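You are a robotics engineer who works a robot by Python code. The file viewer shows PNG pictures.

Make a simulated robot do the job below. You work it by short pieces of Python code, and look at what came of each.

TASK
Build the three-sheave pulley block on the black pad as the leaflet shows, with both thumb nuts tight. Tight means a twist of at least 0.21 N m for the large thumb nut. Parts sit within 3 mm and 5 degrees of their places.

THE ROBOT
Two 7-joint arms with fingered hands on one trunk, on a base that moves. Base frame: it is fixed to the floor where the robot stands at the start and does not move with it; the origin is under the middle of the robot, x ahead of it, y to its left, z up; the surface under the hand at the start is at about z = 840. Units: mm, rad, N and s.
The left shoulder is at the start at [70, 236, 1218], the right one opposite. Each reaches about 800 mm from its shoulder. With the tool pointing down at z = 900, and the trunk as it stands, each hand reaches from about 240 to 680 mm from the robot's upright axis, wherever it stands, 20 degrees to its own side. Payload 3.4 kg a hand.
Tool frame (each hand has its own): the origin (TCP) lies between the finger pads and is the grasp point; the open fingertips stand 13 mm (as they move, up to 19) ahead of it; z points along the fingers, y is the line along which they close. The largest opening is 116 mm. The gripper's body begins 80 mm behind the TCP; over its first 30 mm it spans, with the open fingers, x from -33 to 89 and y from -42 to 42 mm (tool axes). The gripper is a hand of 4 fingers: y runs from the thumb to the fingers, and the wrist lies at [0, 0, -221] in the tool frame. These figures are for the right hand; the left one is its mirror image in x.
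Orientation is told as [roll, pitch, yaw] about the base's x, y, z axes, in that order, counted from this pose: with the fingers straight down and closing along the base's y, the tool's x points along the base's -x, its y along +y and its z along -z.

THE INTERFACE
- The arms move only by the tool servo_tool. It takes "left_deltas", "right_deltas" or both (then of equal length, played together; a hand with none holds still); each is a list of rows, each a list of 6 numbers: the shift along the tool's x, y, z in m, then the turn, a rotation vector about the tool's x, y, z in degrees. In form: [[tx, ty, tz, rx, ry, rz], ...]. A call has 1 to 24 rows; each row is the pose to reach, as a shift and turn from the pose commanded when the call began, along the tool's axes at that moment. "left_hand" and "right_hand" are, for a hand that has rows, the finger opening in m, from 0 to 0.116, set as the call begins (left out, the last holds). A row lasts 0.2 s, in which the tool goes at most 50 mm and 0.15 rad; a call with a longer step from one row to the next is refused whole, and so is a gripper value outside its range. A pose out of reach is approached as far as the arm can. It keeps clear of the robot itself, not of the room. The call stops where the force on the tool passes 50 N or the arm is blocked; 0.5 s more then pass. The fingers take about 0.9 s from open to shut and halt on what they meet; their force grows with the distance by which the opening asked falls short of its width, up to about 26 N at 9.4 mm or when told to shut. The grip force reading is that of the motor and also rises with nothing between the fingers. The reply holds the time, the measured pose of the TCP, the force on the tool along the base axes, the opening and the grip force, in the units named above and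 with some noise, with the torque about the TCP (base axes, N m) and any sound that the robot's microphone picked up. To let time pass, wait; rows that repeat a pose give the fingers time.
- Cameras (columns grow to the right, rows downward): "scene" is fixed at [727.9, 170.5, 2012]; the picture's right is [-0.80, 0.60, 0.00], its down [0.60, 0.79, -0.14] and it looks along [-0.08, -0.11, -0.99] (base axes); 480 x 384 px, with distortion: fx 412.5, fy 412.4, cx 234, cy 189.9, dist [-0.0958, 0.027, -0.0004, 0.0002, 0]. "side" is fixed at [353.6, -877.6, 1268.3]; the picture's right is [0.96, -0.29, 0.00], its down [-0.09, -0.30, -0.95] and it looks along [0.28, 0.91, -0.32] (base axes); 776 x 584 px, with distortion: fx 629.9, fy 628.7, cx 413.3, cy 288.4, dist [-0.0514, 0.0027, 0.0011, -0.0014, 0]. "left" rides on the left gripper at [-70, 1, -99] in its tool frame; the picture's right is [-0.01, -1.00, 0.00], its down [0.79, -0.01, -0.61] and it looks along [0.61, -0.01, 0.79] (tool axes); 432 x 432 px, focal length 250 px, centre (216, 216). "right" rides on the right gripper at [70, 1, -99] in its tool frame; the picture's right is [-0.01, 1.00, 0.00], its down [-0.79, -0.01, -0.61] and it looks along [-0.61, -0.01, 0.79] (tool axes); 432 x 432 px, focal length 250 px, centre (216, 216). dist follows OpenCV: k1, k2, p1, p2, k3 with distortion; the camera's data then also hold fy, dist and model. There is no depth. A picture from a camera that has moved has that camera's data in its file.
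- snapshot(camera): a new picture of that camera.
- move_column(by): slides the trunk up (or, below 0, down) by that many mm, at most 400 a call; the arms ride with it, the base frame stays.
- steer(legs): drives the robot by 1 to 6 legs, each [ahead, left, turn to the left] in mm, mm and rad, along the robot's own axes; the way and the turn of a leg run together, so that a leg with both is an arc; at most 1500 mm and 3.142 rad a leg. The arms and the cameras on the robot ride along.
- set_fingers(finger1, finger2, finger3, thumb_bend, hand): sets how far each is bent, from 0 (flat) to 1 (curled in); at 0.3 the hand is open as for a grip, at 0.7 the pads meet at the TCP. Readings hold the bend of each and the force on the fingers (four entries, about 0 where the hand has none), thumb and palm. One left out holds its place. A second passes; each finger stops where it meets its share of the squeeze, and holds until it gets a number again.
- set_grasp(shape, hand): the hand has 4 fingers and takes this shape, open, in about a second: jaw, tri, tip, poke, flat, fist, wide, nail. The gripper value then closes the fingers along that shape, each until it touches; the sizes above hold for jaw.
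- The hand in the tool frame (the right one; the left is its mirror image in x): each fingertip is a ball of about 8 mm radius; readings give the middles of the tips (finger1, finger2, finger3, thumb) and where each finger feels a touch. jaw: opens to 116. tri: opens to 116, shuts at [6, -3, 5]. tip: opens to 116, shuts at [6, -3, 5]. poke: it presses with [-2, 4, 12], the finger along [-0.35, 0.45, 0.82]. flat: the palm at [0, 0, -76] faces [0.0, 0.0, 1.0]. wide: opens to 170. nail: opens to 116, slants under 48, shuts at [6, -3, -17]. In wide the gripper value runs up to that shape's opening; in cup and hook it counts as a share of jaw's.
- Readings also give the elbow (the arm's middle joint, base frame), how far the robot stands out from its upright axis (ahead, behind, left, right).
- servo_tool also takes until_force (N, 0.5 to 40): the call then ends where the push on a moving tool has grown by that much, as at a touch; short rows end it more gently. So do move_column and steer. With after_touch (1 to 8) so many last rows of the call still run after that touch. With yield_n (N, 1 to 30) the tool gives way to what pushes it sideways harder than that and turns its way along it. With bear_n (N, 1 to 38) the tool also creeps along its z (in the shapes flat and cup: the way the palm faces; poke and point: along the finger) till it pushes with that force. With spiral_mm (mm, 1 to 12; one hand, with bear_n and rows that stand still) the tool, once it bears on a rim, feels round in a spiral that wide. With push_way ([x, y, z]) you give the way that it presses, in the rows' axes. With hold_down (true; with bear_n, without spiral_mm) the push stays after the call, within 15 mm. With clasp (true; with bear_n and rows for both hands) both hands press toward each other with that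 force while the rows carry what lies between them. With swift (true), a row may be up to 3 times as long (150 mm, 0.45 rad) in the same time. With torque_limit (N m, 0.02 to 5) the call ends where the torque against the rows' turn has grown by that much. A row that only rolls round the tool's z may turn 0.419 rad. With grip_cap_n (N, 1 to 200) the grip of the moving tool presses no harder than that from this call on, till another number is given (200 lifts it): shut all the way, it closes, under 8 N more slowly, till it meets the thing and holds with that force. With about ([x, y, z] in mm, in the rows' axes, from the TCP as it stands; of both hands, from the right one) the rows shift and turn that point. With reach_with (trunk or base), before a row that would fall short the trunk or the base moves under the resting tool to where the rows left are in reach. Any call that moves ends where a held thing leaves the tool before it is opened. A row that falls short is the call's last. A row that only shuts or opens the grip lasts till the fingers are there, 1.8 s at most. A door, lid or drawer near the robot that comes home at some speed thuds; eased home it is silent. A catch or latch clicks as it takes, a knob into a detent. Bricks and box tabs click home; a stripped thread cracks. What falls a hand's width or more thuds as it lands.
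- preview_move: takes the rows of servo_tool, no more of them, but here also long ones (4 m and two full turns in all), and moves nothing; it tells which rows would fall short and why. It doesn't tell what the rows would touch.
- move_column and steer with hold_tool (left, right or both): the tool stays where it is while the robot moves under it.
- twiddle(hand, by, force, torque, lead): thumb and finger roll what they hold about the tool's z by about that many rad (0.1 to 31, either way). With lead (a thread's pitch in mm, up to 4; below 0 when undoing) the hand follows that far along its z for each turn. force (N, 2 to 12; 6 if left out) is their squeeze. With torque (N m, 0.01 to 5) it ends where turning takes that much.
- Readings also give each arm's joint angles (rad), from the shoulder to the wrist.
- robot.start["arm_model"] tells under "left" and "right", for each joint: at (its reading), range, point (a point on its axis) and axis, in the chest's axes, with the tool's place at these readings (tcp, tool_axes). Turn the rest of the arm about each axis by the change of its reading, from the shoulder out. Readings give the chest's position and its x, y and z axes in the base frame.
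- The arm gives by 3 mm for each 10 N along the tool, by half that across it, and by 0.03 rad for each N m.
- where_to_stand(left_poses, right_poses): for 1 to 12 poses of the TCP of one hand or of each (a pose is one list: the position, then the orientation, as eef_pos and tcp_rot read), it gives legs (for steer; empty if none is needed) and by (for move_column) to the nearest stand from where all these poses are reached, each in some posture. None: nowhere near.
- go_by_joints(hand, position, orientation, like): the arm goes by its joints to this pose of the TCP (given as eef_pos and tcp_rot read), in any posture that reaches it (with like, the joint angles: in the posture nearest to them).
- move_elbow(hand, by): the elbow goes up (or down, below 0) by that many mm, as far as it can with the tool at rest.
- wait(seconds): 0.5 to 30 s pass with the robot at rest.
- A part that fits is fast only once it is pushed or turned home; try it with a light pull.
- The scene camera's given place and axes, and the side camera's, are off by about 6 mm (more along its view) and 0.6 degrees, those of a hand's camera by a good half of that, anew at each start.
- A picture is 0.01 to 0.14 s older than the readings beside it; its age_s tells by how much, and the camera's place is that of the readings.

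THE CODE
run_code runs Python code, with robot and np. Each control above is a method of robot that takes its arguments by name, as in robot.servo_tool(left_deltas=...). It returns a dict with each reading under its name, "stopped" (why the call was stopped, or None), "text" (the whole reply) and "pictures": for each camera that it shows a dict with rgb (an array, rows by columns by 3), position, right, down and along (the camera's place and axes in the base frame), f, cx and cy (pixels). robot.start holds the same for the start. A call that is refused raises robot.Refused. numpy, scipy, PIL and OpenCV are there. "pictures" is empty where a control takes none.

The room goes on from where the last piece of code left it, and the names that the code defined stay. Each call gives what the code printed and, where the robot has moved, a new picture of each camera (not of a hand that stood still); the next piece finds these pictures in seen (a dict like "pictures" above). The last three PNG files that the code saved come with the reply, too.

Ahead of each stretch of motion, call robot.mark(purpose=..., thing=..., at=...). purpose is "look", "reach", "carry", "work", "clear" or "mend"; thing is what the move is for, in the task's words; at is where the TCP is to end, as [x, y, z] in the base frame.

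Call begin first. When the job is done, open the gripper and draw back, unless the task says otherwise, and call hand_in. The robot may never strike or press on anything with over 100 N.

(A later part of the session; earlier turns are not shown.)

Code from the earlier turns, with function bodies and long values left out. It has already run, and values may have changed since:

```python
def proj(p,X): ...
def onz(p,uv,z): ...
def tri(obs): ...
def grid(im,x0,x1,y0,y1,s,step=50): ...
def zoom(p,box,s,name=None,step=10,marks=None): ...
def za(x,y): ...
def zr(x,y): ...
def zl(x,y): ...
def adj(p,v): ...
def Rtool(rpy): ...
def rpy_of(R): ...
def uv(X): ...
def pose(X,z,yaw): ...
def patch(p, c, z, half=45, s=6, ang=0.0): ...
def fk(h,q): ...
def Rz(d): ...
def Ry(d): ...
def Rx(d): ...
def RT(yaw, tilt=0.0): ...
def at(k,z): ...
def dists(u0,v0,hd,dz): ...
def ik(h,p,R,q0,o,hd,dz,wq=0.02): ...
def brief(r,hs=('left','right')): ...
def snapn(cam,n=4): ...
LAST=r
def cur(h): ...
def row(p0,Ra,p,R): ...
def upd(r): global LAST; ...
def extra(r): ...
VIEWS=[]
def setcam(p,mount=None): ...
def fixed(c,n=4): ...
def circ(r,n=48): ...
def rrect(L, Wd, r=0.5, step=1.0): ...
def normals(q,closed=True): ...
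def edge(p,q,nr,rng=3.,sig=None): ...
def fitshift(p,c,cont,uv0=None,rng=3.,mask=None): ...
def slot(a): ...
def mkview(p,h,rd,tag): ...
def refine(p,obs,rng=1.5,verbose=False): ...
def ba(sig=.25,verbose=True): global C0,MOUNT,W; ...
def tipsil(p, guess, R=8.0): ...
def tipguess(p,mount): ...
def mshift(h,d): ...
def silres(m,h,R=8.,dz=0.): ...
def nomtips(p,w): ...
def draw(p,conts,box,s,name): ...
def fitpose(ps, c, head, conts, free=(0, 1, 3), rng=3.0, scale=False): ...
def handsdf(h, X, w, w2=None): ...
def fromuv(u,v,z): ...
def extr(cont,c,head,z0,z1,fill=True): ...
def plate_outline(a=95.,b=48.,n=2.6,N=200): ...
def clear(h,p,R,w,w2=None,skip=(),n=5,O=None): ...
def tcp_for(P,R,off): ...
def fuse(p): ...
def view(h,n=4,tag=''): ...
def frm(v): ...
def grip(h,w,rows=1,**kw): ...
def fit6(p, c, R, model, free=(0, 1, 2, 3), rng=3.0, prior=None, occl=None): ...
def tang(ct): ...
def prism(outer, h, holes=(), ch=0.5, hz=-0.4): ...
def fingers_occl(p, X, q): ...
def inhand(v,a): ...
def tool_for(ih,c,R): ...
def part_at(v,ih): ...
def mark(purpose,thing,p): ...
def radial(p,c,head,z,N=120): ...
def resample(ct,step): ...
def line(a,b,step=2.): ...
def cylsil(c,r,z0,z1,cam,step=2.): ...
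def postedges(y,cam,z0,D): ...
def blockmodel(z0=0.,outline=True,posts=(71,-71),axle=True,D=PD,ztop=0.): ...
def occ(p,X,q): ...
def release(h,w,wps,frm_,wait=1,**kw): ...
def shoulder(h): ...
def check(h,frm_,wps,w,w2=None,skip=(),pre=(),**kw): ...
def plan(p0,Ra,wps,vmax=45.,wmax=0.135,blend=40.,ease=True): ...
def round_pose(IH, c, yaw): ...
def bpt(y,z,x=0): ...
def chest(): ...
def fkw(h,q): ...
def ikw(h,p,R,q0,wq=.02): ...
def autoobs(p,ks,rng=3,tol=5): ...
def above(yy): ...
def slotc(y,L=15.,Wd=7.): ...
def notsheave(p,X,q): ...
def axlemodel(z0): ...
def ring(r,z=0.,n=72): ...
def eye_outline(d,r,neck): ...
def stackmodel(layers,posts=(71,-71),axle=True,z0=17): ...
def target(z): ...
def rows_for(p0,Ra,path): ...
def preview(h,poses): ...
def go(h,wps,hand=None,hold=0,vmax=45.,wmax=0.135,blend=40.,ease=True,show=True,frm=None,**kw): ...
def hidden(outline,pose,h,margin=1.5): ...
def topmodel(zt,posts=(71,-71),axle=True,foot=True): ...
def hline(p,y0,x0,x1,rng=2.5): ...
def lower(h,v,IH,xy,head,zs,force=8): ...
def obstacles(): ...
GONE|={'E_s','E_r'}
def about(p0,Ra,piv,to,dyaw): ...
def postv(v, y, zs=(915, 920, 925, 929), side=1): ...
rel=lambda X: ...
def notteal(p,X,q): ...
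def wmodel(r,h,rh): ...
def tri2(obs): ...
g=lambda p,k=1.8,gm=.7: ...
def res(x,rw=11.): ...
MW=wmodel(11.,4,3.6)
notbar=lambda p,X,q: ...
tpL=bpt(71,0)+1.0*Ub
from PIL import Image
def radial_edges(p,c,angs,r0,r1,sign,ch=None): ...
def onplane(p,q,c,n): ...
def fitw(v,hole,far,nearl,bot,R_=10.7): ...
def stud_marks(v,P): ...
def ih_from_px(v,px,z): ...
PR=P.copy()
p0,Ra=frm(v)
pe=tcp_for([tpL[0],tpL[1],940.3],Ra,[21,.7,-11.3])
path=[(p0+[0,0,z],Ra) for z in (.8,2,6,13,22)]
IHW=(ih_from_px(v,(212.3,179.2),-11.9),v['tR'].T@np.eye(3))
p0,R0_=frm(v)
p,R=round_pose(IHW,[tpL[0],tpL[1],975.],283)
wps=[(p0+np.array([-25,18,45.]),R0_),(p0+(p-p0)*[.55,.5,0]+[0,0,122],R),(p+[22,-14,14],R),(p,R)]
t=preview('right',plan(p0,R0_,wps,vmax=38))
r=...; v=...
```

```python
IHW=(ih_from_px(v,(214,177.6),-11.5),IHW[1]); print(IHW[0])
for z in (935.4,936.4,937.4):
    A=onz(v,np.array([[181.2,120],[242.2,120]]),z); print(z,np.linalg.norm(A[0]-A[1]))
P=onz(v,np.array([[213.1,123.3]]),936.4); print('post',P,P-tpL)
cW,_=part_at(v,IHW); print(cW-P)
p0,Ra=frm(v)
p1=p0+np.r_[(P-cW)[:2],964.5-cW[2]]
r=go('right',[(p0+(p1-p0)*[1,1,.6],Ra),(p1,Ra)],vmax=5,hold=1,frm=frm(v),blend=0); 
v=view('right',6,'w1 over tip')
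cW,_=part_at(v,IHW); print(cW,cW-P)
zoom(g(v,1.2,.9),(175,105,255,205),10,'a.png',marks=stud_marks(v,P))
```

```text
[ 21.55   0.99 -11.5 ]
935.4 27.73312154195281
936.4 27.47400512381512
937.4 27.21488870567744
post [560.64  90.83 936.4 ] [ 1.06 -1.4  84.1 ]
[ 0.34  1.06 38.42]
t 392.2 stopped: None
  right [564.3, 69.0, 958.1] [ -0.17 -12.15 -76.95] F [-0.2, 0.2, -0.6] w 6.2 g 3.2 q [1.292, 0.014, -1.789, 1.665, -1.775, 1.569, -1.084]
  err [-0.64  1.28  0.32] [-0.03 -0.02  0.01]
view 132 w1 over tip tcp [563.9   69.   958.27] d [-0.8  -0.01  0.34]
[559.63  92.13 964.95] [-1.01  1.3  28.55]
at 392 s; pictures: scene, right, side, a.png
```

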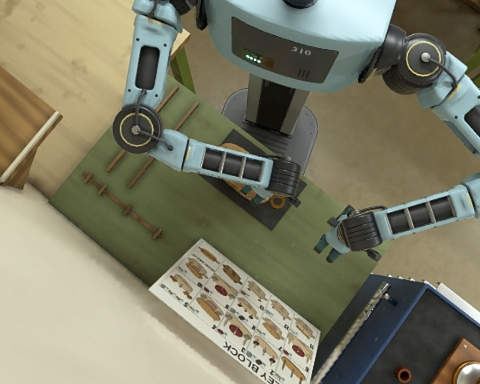

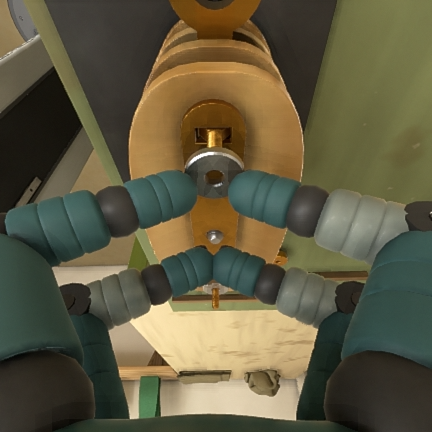

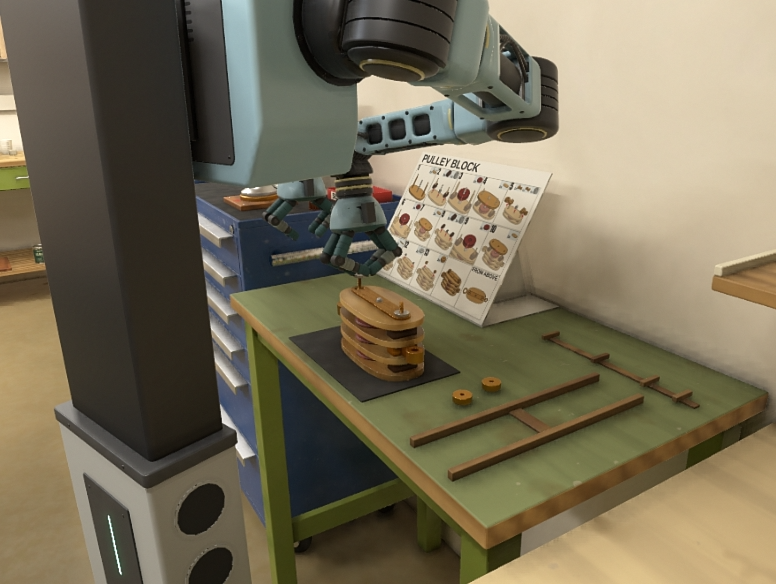

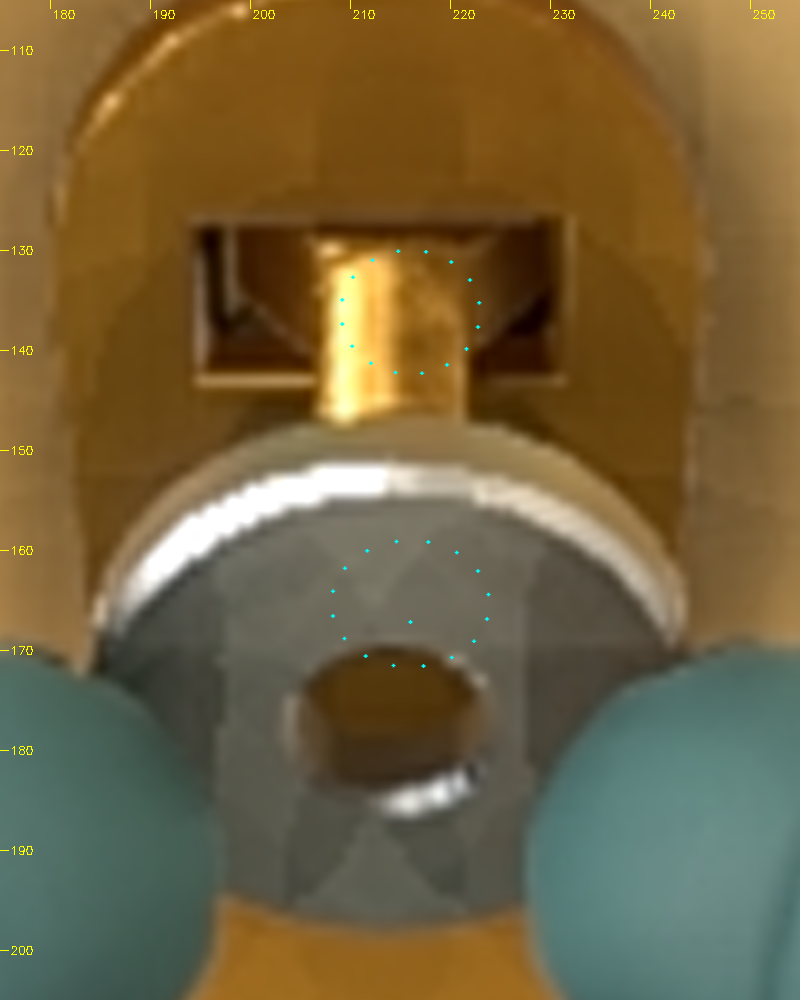

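```python
P=onz(v,np.array([[214,135.2]]),936.2); print('post',P,P-tpL, 'washer-post',cW-P)
PL=P.copy()
p0,Ra=frm(v); d=(P-cW)*[1,1,0]
zs=[963,960.5,958,954.5,950,946,943,941,939.5,938.3]
path=[(p0+d+[0,0,z-cW[2]],Ra) for z in zs]
r=upd(robot.servo_tool(right_deltas=rows_for(p0,Ra,path),until_force=2.5)); brief(r,['right']); extra(r); print(r['right_finger forces'],r['right_touch'])
v=view('right',6,'w1 lowered')
cW,_=part_at(v,IHW); print(cW,cW-P)
zoom(g(v,1.2,.9),(165,125,265,235),9,'a.png',marks=stud_marks(v,P))
```

```text
post [559.72  91.04 936.2 ] [ 0.14 -1.19 83.9 ] washer-post [-0.08  1.09 28.75]
t 393.5 stopped: stopped in row 4 (right hand): the force on the tool changed by as much as was asked; the commanded pose now lies on the row's line, as far along as the tool got
  right [564.8, 66.5, 955.3] [ -0.17 -12.09 -76.95] F [-1.1, 0.4, 0.2] w 5.2 g 4.0 q [1.288, 0.016, -1.796, 1.665, -1.78, 1.562, -1.086]
  > right joints allow a turn about the tool's z of: [4.189, -1.92]
  > stopped in row 4 (right hand): the force on the tool changed by as much as was asked; the commanded pose now lies on the row's line, as far along as the tool got
[0.0, 0.1, 0.1, 0.0, 0.6, 0.0] [None, None, None, [22.8, -7.7, -10.0]]
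view 133 w1 lowered tcp [564.11  67.4  954.54] d [-1.38  1.8  -1.52]
[559.8   90.52 961.24] [ 0.09 -0.52 25.04]
at 394 s; pictures: scene, right, side, a.png
```

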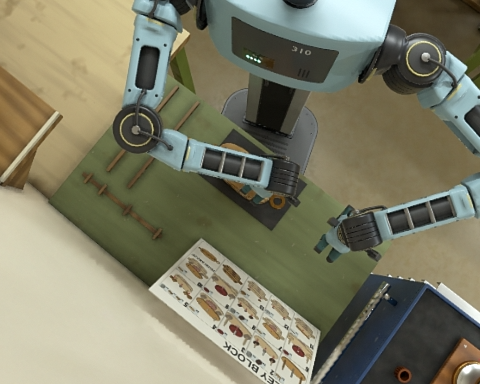

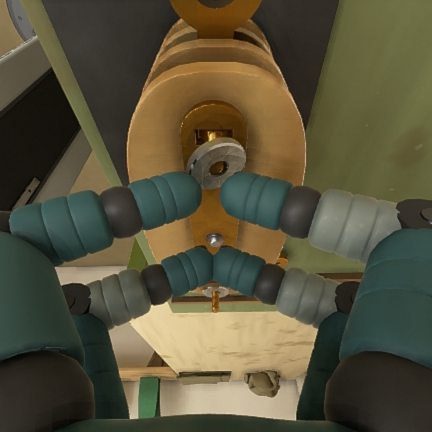

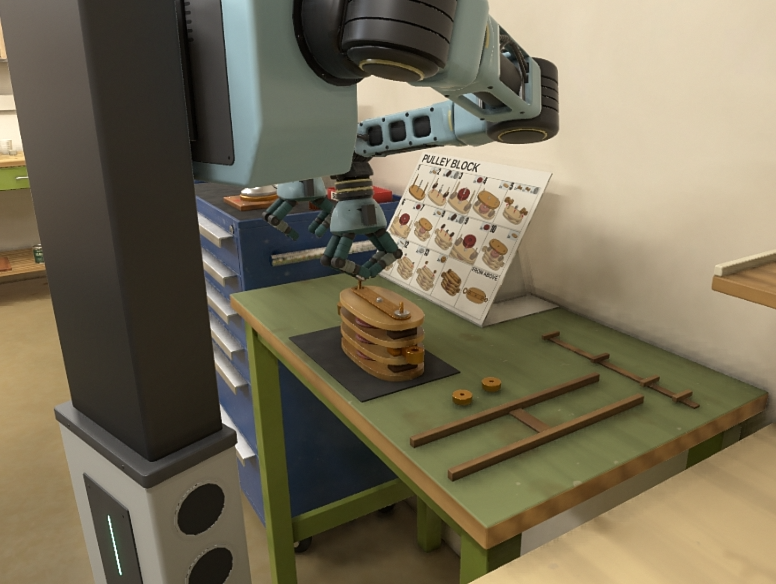

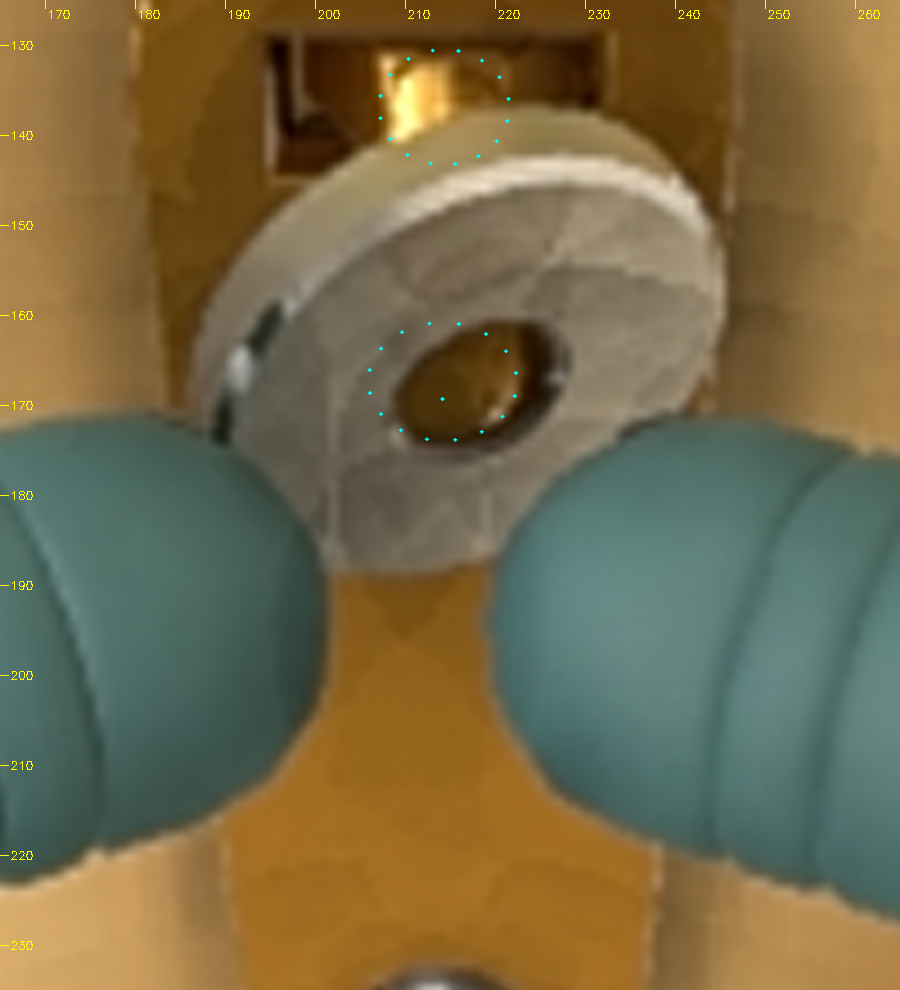

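```python
v2=view('right',10,'w1 tilted')
print(LAST['right_fingertips'],LAST['right_touch'])
zoom(g(v2,1.5,.85),(180,128,252,200),13,'a.png')
sd=fixed('side',12); q=proj(sd,[[PL[0],PL[1],955]])[0]; x0,y0=int(q[0])-22,int(q[1])-24
zoom(g(sd,1.4,.8),(x0,y0,x0+44,y0+44),20,'b.png',marks=stud_marks(sd,PL)[:1])
vl=view('left',10,'w1 tilted from left')
q=proj(vl,[[PL[0],PL[1],955]])[0]; print(q); x0,y0=int(q[0])-35,int(q[1])-40
zoom(g(vl,1.3,.8),(x0,y0,x0+70,y0+70),13,'c.png',marks=stud_marks(vl,PL)[:1])
```

```text
view 134 w1 tilted tcp [564.11  67.4  954.54] d [-1.38  1.8  -1.52]
[[19.2, 10.2, -19.0], [-18.9, 5.4, -18.3], [-18.9, -6.2, -18.7], [18.9, -11.4, -19.8]] [None, None, None, [22.8, -7.7, -10.0]]
view 135 w1 tilted from left tcp [499.42 294.21 974.52] d [1.64 0.63 0.04]
[226.13 361.41]
at 394 s; pictures: a.png, b.png, c.png
```

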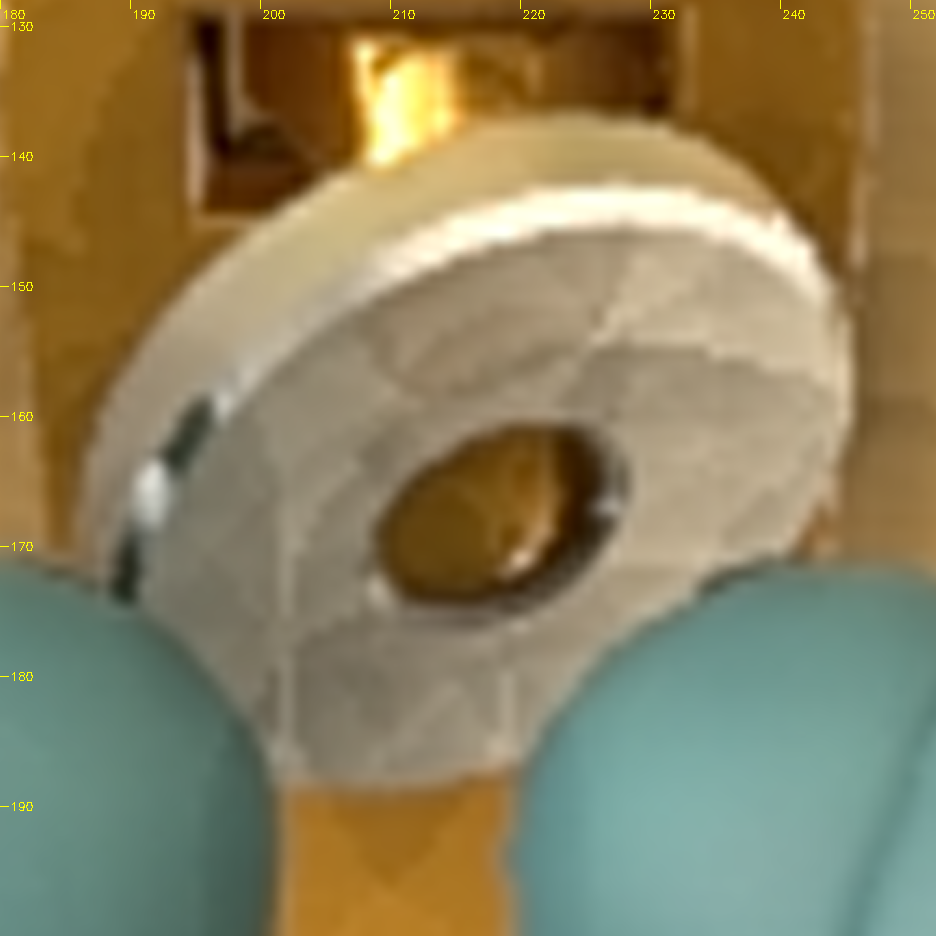

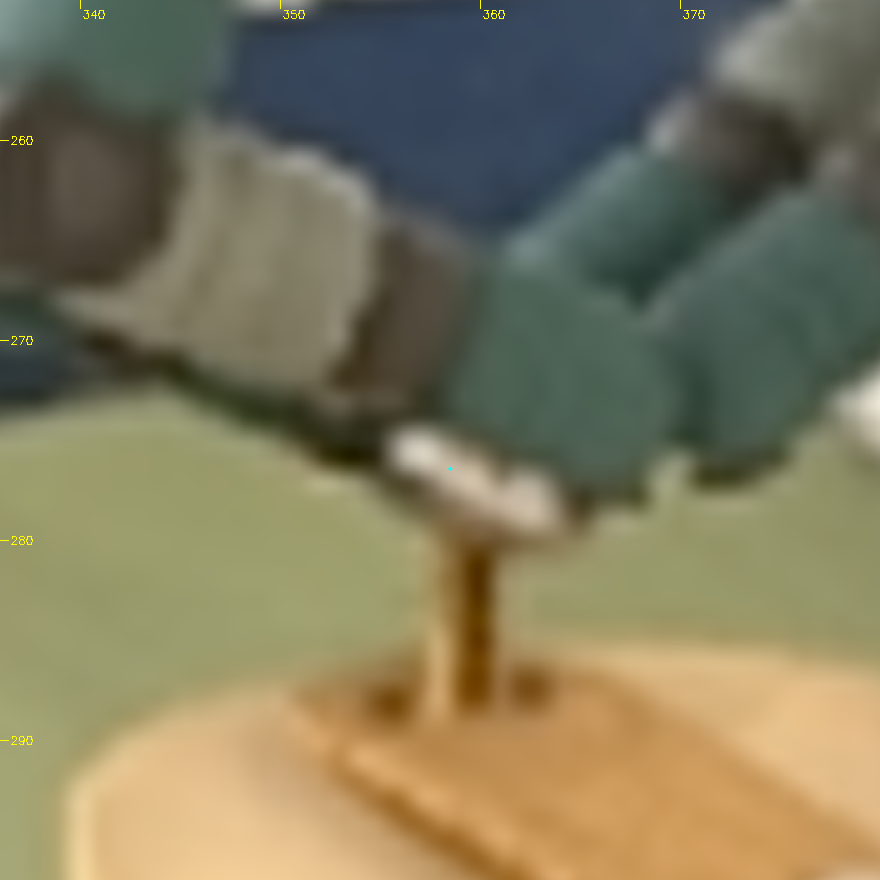

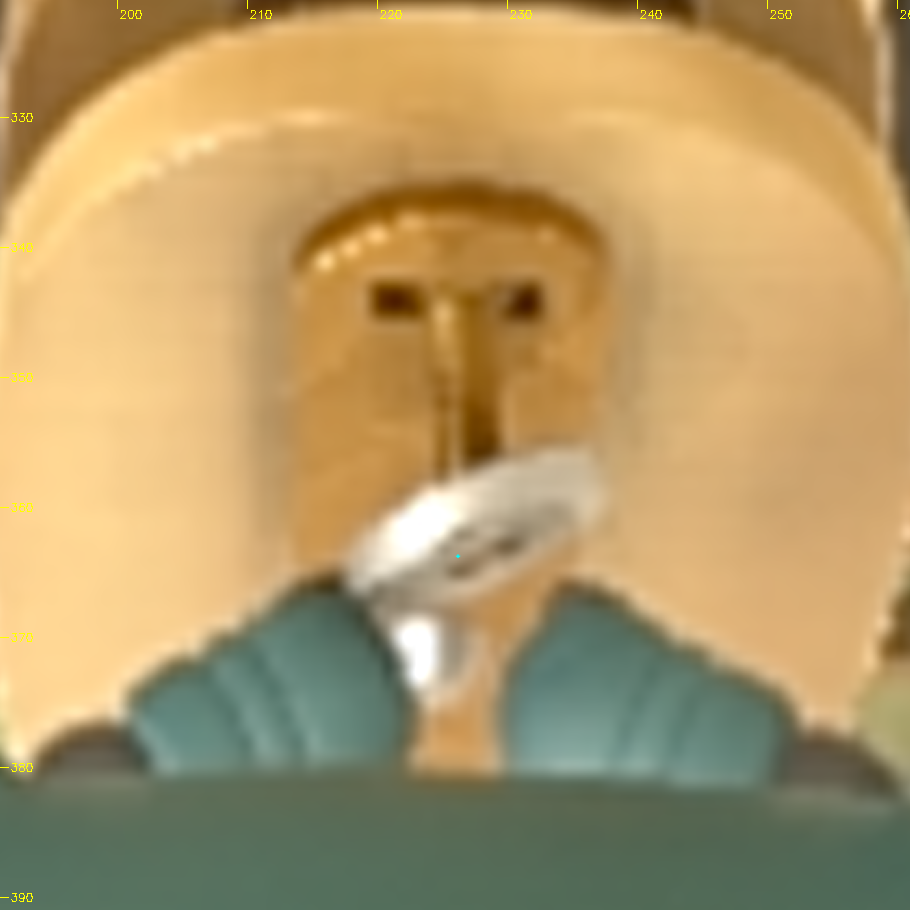

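```python
Rb=Rz(13.1)
c0=onz(v2,np.array([[218.3,168.5]]),958.5)
best=None
for ty in (18,24,30):
  for tx in (-8,0,8):
    R_=Rb@Ry(ty)@Rx(tx)
    a=fit6(v2,c0,R_,MW,free=(0,1,2,4,5),rng=3,occl=notteal)
    n=Rb.T@a['R'][:,2]
    print(ty,tx,(Rb.T@(a['c']-[PL[0],PL[1],0])).round(2),np.degrees(np.arcsin(n[:2])).round(1),round(a['e'],3),a['n'])
    if best is None or a['e']<best['e']: best=a
a=best
tipc=onz(v2,np.array([[213.6,169.6]]),957.3); print('tip',Rb.T@(tipc-[PL[0],PL[1],0]))
zoom(g(v2,1.5,.85),(180,128,252,200),13,'a.png',marks=np.r_[a['pts'][0],proj(v2,tipc+circ(2,16))])
tips=v2['tp']+v2['tips']@v2['tR'].T
print('balls',[(Rb.T@(t-[PL[0],PL[1],0])).round(1) for t in tips[[0,3]]],'touch',(Rb.T@(v2['tp']+v2['tR']@np.array([22.8,-7.7,-10.0])-[PL[0],PL[1],0])).round(1))
```

```text
18 -8 [  1.68   2.29 959.  ] [24.5 10.2] 0.284 64
18 0 [  1.6    1.23 958.5 ] [22.  -8.3] 0.261 85
18 8 [  1.56   1.47 958.83] [22.5 -9.1] 0.239 88
24 -8 [  1.62   1.09 958.27] [21.7 -7.7] 0.279 84
24 0 [  1.61   1.3  958.57] [22.2 -8.3] 0.298 87
24 8 [  1.61   1.44 958.75] [22.6 -8.7] 0.28 89
30 -8 [  1.62   1.09 958.26] [21.8 -7.7] 0.281 86
30 0 [  1.61   1.14 958.32] [22.  -7.9] 0.271 85
30 8 [  1.6    1.51 958.85] [22.8 -9. ] 0.322 91
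tip [ -0.19  -0.15 957.3 ]
balls [array([  9.2,  -1.3, 969. ]), array([-12.4,  -1.4, 969.9])] touch [ -8.7   0.4 959.5]
at 394 s; pictures: a.png
```

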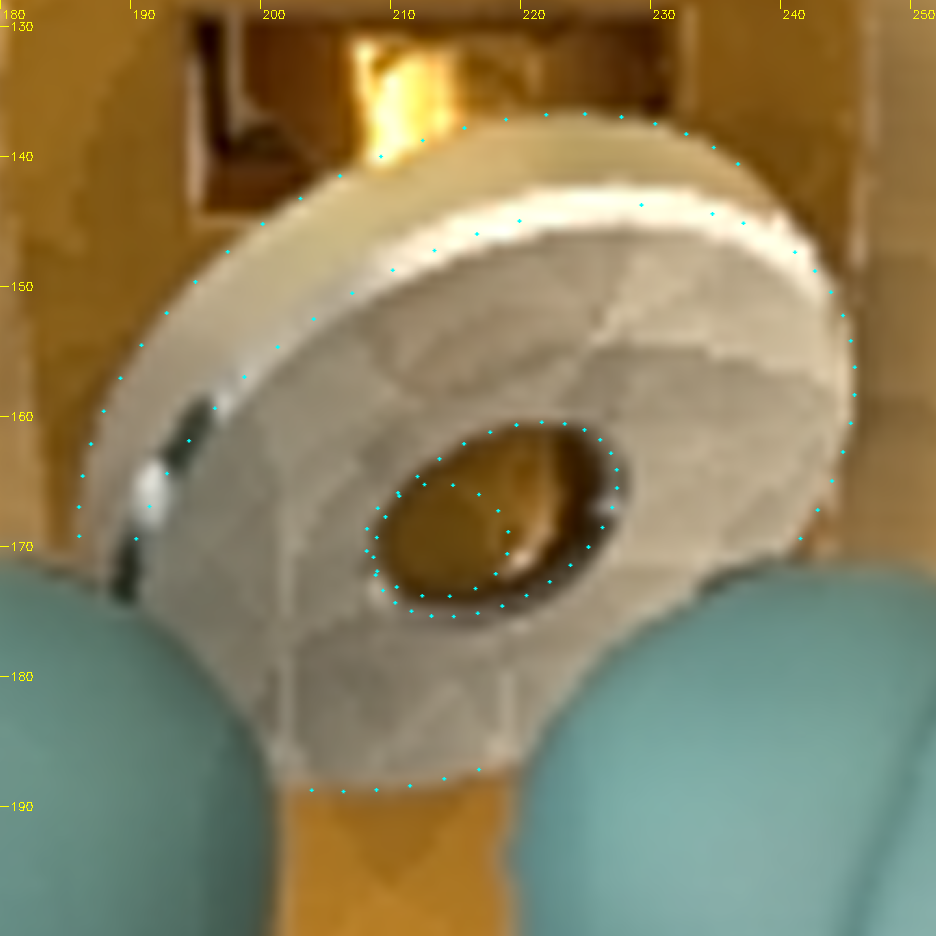

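```python
mark('mend','washer',v2['tp'])
r=grip('right',12,rows=2)
print(r['right_touch'])
v=view('right',6,'w1 released')
zoom(g(v,1.3,.85),(170,100,260,200),10,'a.png',marks=stud_marks(v,PL)[:1])
```

```text
t 394.5 stopped: None
  right [564.8, 66.2, 953.7] [ -0.17 -12.15 -76.95] F [-0.4, 0.4, 0.0] w 11.9 g 0.0 q [1.286, 0.014, -1.798, 1.665, -1.78, 1.562, -1.082]
  tips [[18.9, 14.4, -17.2], [-18.7, 14.0, -17.5], [-19.0, -14.6, -18.0], [19.2, -14.2, -18.3]] ff [0.0, 0.1, 0.2, 0.0, 0.0, 0.1]
  > right joints allow a turn about the tool's z of: [4.189, -1.92]
Traceback (most recent call last):
  File "code213", line 3, in <module>
    print(r['right_touch'])
          ~^^^^^^^^^^^^^^^
KeyError: 'right_touch'
at 395 s; pictures: scene, right, side
```

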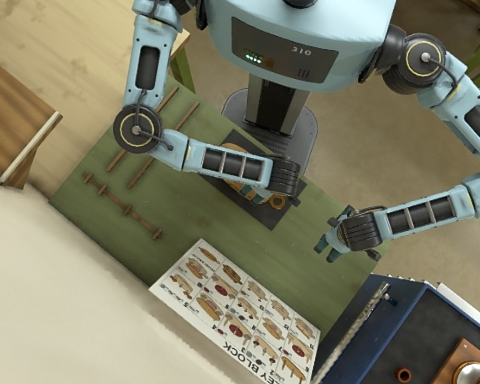

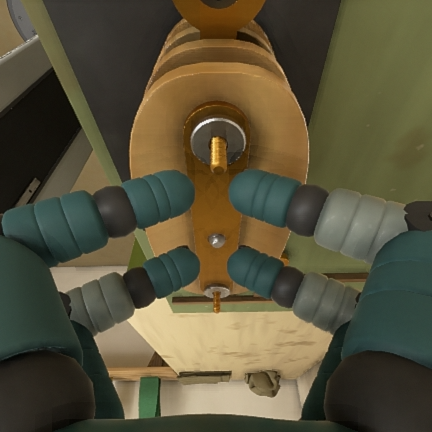

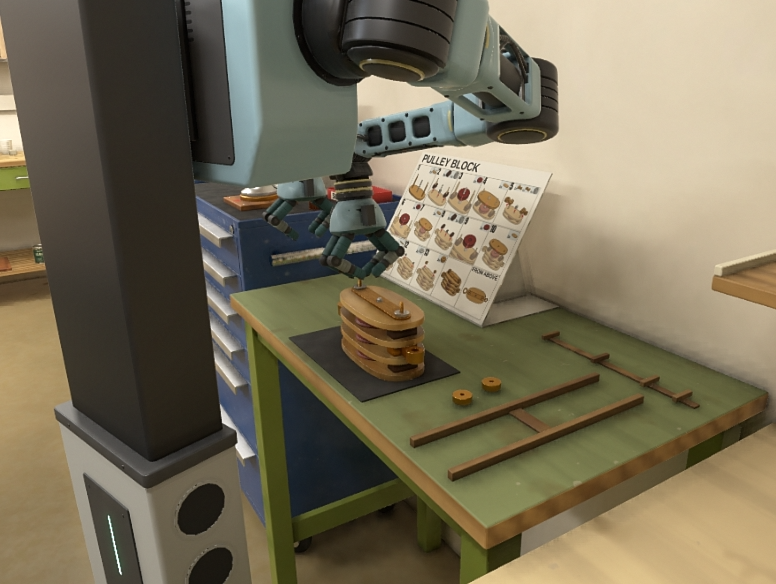

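```python
v=view('right',6,'w1 released')
a=fit6(v,np.array([PL[0],PL[1],940.3]),np.eye(3),wmodel(11,4,3.7),free=(0,1,2,4,5),rng=4,prior=[5,5,3,1,5,5]); print(a['c'],a['x'].round(1),a['e'])
im1=zoom(g(v,1.3,.85),(180,105,255,180),8,marks=np.r_[stud_marks(v,PL)[:1],a['pts'][0]])
vl=view('left',8,'w1 seated'); q=proj(vl,[[PL[0],PL[1],948]])[0]; x0,y0=int(q[0])-25,int(q[1])-25
im2=zoom(g(vl,1.3,.8),(x0,y0,x0+50,y0+50),12)
Image.fromarray(np.hstack([im1,im2])).save('a.png')
n1=np.array([645.6,-156,853.3]); n2=np.array([699.5,-132.5,853.3])
ims=[]
for i in (120,123):
    vv=VIEWS[i]; row_=[]
    for n in (n1,n2):
        q=proj(vv,n[None])[0]; x0,y0=int(q[0])-32,int(q[1])-32
        row_.append(zoom(g(vv,1.3,.85),(x0,y0,x0+64,y0+64),8,marks=proj(vv,n+circ(14,24))))
    ims.append(np.hstack(row_))
Image.fromarray(np.vstack(ims)).save('b.png')
sd=fixed('side',12)
zoom(g(sd,1.3,.85),(440,365,515,415),14,'c.png')
```

```text
view 136 w1 released tcp [563.8   66.83 953.5 ] d [-2.    1.27 -0.39]
[560.34  91.25 942.32] [ 0.6  0.2  2.   0.   3.6 -2.3] 0.2820654434273858
view 137 w1 seated tcp [499.51 294.21 974.47] d [ 1.63  0.62 -0.06]
at 395 s; pictures: a.png, b.png, c.png
```

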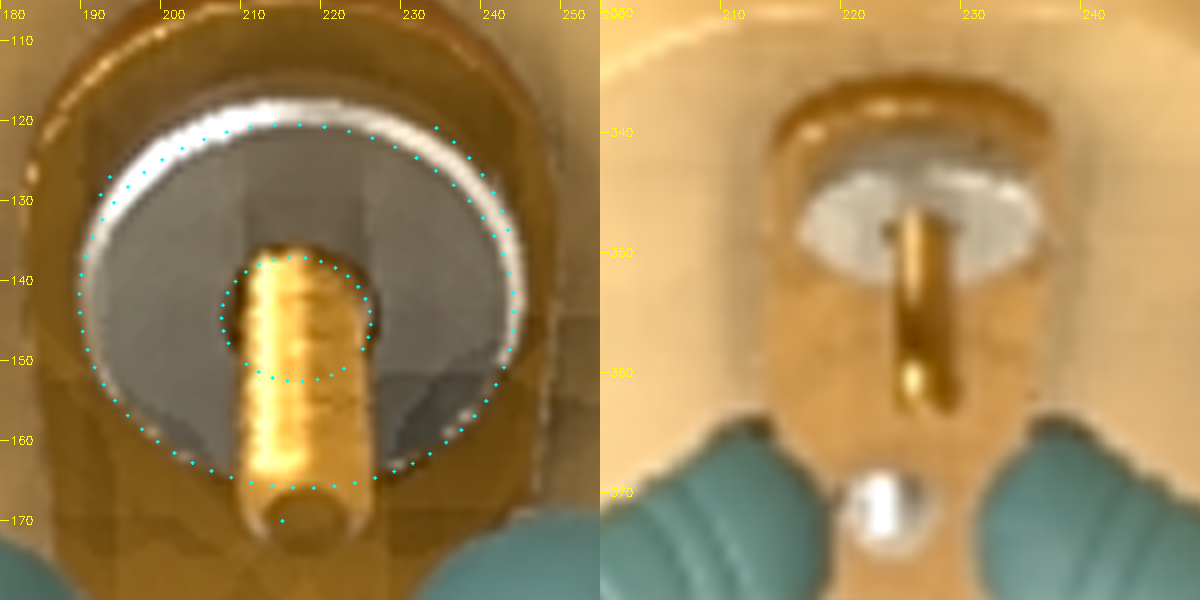

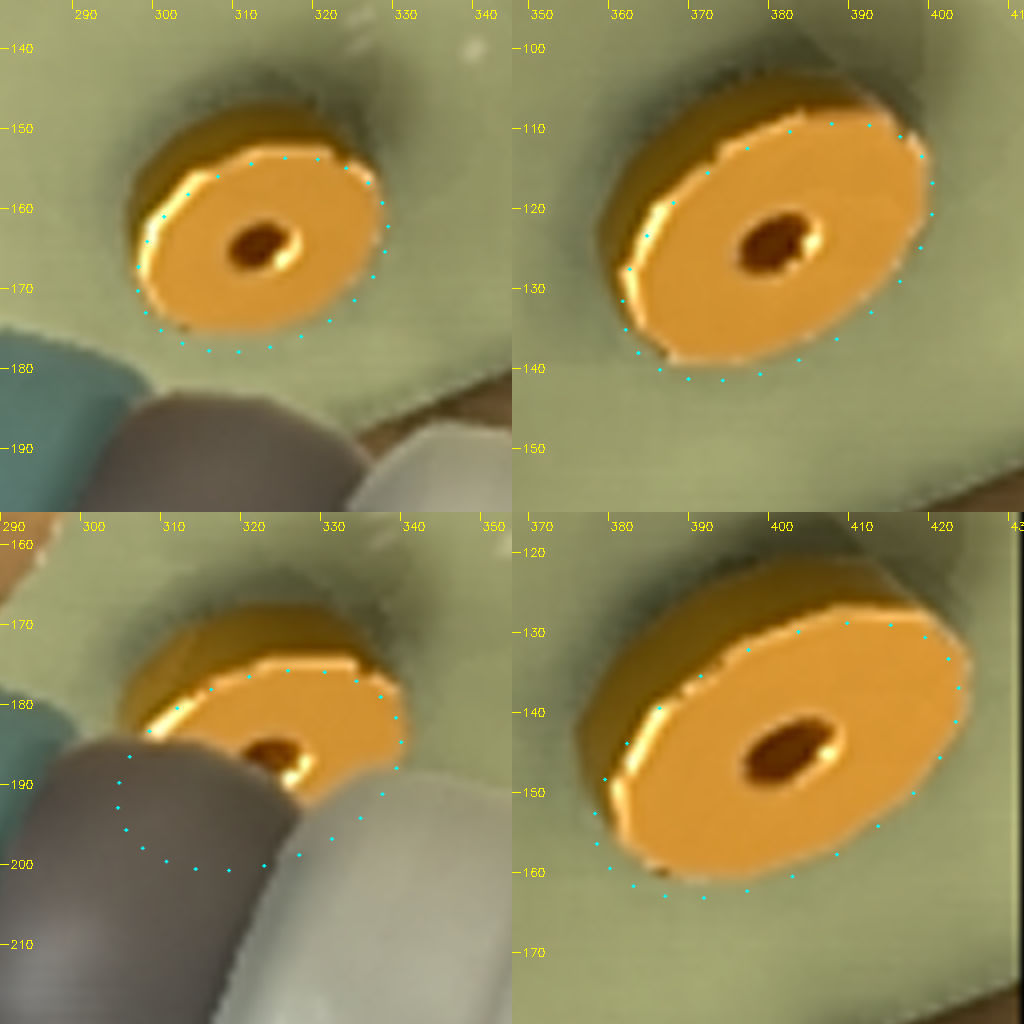

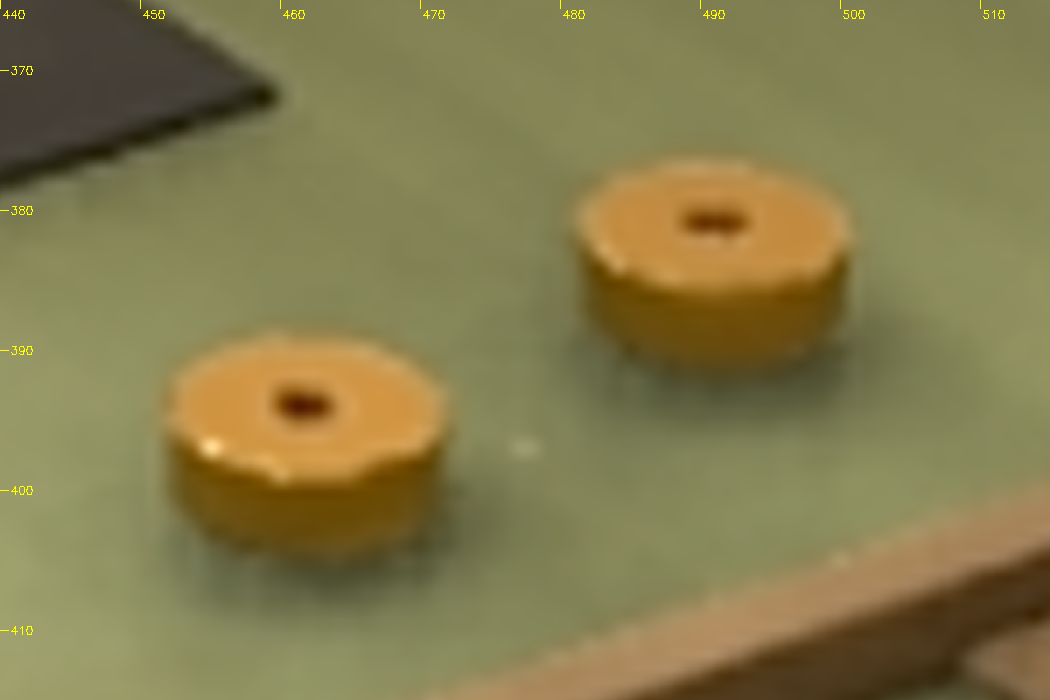

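```python
def prev_rows(h,poses):
    p0,Ra=cur(h); rows=[]
    # rotation vectors continued along the path
    return robot.preview_move(**{h+'_deltas':rows_for(p0,Ra,poses)})['text']
for name,P in (('L',PL),('R',PR)):
    for yaws in ([300,320,340,350,360,370,380,385,390,395,400],[250,220,190,160,130,100,80,70,60,50,45,40,35,30,25]):
        poses=[(np.array([P[0],P[1],990.]),RT(283,0))]+[(np.array([P[0],P[1],960.]),RT(y,0)) for y in yaws]
        print(name,yaws); print(prev_rows('right',poses)[:700])
```

```text
L [300, 320, 340, 350, 360, 370, 380, 385, 390, 395, 400]
every row is in reach
right fingertips at the last pose, as now bent (base frame): [[536.0, 91.0, 977.0], [565.0, 115.0, 978.0], [583.0, 94.0, 978.0], [554.0, 69.0, 978.0]]
L [250, 220, 190, 160, 130, 100, 80, 70, 60, 50, 45, 40, 35, 30, 25]
every row is in reach
right fingertips at the last pose, as now bent (base frame): [[536.0, 97.0, 977.0], [571.0, 113.0, 978.0], [582.0, 88.0, 978.0], [548.0, 72.0, 978.0]]
R [300, 320, 340, 350, 360, 370, 380, 385, 390, 395, 400]
every row is in reach
right fingertips at the last pose, as now bent (base frame): [[567.0, -46.0, 977.0], [597.0, -22.0, 978.0], [615.0, -43.0, 978.0], [585.0, -68.0, 978.0]]
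R [250, 220, 190, 160, 130, 100, 80, 70, 60, 50, 45, 40, 35, 30, 25]
every row is in reach
right fingertips at the last pose, as now bent (base frame): [[568.0, -40.0, 977.0], [602.0, -24.0, 978.0], [614.0, -50.0, 978.0], [580.0, -66.0, 978.0]]
at 395 s; pictures: scene, side
```

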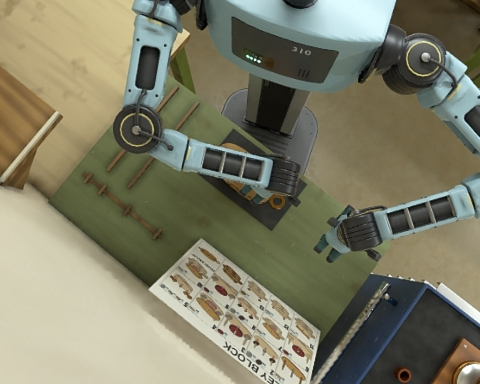

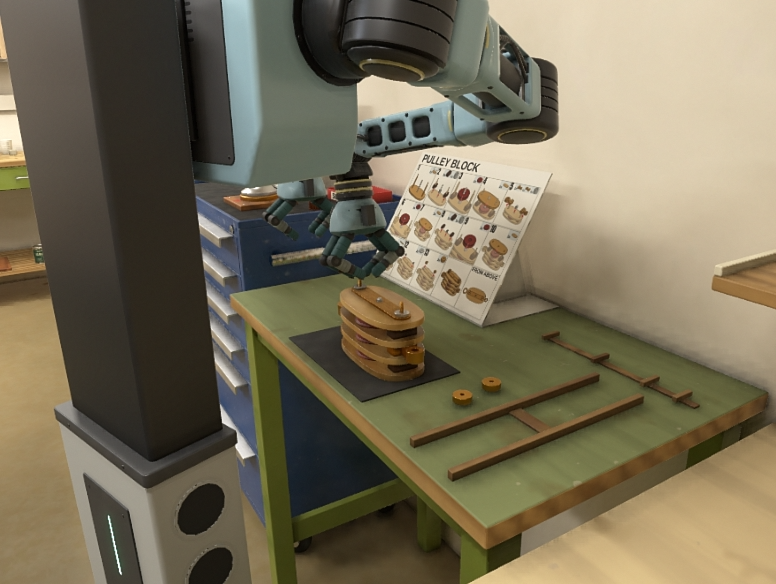

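```python
GONE.add('w1')
c1=onz(VIEWS[120],np.array([[313.4,164.8]]),853.3); c2=onz(VIEWS[120],np.array([[381.4,124.5]]),853.3); print(c1,c2)
n1=(n1+c1)/2; n2=(n2+c2)/2
Rn=RT(335,0)
p0,Ra=frm(v); pu=p0+[4,-3,30]; ph=np.array([n2[0],n2[1],895.])
wps=[(pu,Ra),(np.array([655,-50,985.]),RT(310,5)),(ph+[-6,10,40],Rn),(ph,Rn)]
check('right',frm(v),wps,12,12,skip=('tipL',))
print(clear('right',ph,Rn,116,116), clear('right',ph-[0,0,41],Rn,22,22))
t=preview('right',plan(p0,Ra,wps)+[(ph-[0,0,41],Rn)])
if t.startswith('every row'):
    mark('reach','thumb nut',[n2[0],n2[1],854])
    r=go('right',wps,frm=frm(v)); extra(r)
    if r['stopped'] is None:
        r=upd(robot.set_grasp(shape='tip',hand='right')); brief(r,['right']); print(r['right_fingertips'])
        v=view('right',6,'over n2')
        q=proj(v,n2[None])[0]; x0,y0=int(q[0])-45,int(q[1])-45
        zoom(g(v,1.2,.9),(x0,y0,x0+90,y0+90),10,'a.png',marks=proj(v,n2+circ(14,24)))
else: print(t)
```

```text
[ 645.6 -154.1  853.3] [ 699.83 -130.98  853.3 ]
12 rows; reach 291 424 clear [((19.1, 'strap', 'dist+1+1'), 0), ((26.6, 'axle', 'dist+1-1'), 2), ((29.4, 'tipR', 'dist+1-1'), 4)]
every row is in reach
[(30.0, 'rails', 'dist-1-1'), (31.7, 'n1', 'dist+1-1'), (57.1, 'n2', 'dist-1-1'), (62.2, 'tipR', 'cam'), (69.1, 'p3', 'cam')] [(4.1, 'n2', 'dist-1-1'), (5.9, 'n1', 'dist+1-1'), (18.0, 'rails', 'dist-1-1'), (34.9, 'p3', 'cam'), (41.2, 'strap', 'cam')]
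t 397.7 stopped: None
  right [701.1, -130.8, 895.8] [  0.11   0.34 -25.04] F [-0.3, 0.6, -0.2] w 12.1 g 0.0 q [1.342, 1.0, -2.094, 2.206, -2.149, 1.096, -2.309]
  err [1.43 0.94 0.8 ] [ 0.25  0.26 -0.04]
  > right joints allow a turn about the tool's z of: [5.585, -0.873]
t 398.6 stopped: None
  right [701.1, -130.7, 895.9] [  0.11   0.34 -25.04] F [-0.8, 0.6, -0.2] w 113.9 g 0.1 q [1.342, 1.0, -2.094, 2.206, -2.149, 1.098, -2.307]
[[19.7, 63.2, 6.1], [-18.4, 62.7, 5.0], [-19.1, -63.2, 4.6], [18.2, -64.4, 5.0]]
view 138 over n2 tcp [ 700.91 -131.29  895.77] d [-0.38 -1.19 -0.26]
at 399 s; pictures: scene, right, side, a.png
```

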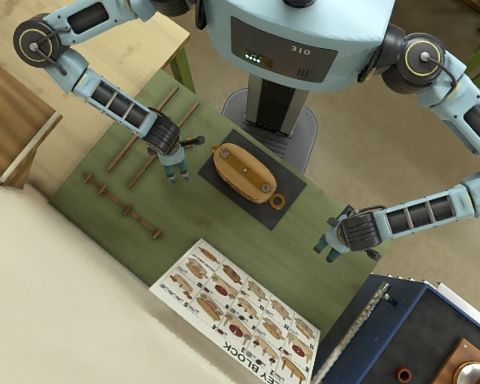

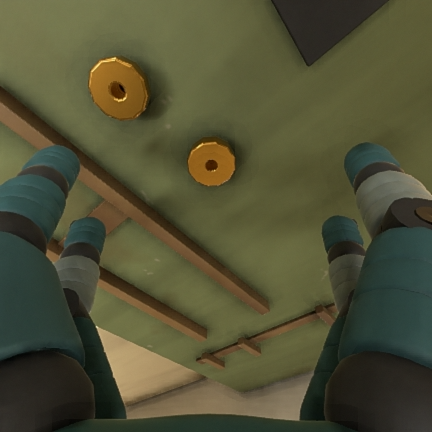

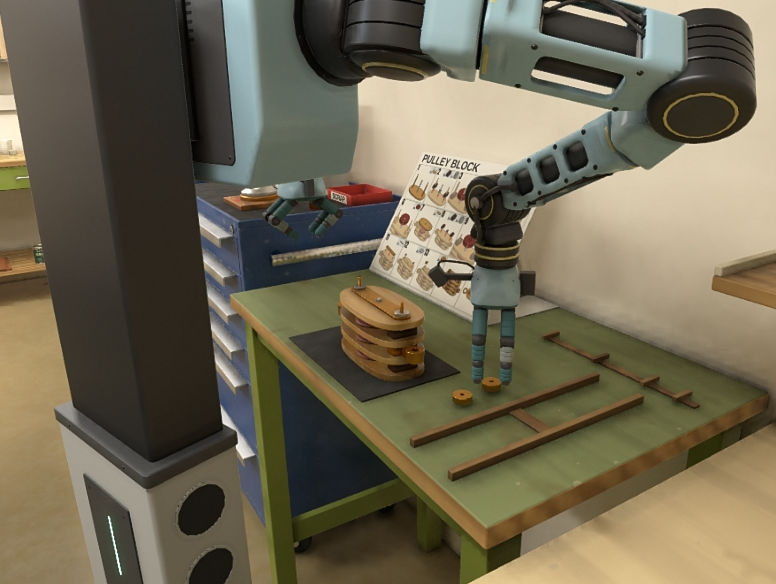

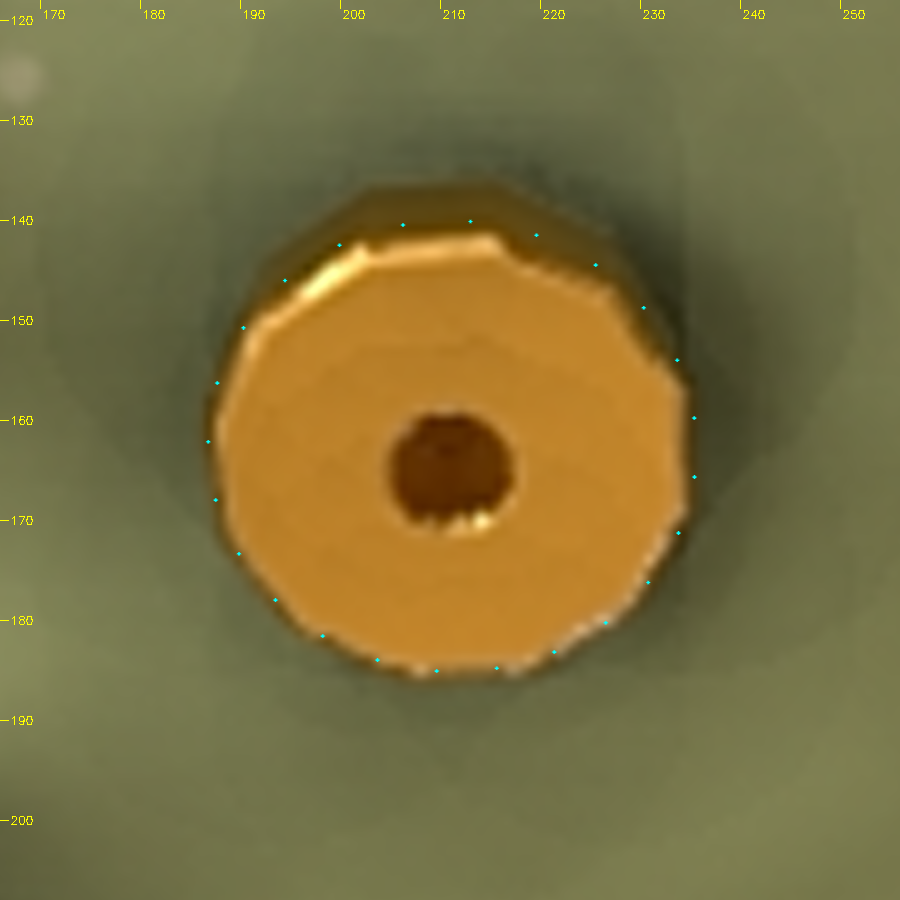

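```python
X,res=tri2([(v,np.array([[211.1,165.0]])),(VIEWS[120],np.array([[381.4,124.5]])),(VIEWS[123],np.array([[403.2,145.2]]))]); print(X,res)
cn=onz(v,np.array([[211.1,165.0]]),853.0); print(cn)
n1b=onz(v,np.array([[119.5,92.5]]),853.0); print('n1',n1b)
p0,Ra=frm(v); Rn=RT(335,0)
pt=np.array([cn[0],cn[1],856.5])+Rn@np.array([0,-.3,0])
path=[(p0+(pt-p0)*[s,s,t],Rn) for s,t in ((.4,.05),(.8,.16),(1,.32),(1,.5),(1,.68),(1,.83),(1,.94),(1,1))]
r=upd(robot.servo_tool(right_deltas=rows_for(p0,Ra,path),right_hand=.018,until_force=4)); brief(r,['right']); extra(r); print(r['right_finger forces'],r['right_fingertips'])
v=view('right',6,'at n2')
zoom(g(v,1.2,.9),(140,130,290,280),6,'a.png',marks=proj(v,cn+circ(13.7,24)))
print('nut in tool',v['tR'].T@(cn-v['tp']))
```

```text
[ 700.98 -132.31  852.01] [array([[0.24, 0.18]]), array([[0.75, 0.19]]), array([[-1.25, -0.03]])]
[ 700.39 -132.17  853.  ]
n1 [ 646.98 -155.41  853.  ]
t 400.9 stopped: None
  right [701.1, -131.2, 855.5] [ -0.06  -0.29 -24.52] F [-0.6, -0.2, 0.2] w 17.0 g 0.2 q [1.255, 0.927, -2.115, 2.094, -2.222, 1.03, -2.29]
  > right joints allow a turn about the tool's z of: [5.585, -0.873]
[0.0, 0.1, 0.0, 0.0, 0.0, 0.1] [[19.5, 15.4, 4.7], [-19.5, 17.3, 5.3], [-18.7, -16.8, 4.9], [19.0, -17.5, 5.2]]
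view 139 at n2 tcp [ 699.73 -131.65  856.57] d [-2.74 -0.9   2.14]
nut in tool [-0.8  -0.19  3.58]
at 401 s; pictures: scene, right, side, a.png
```

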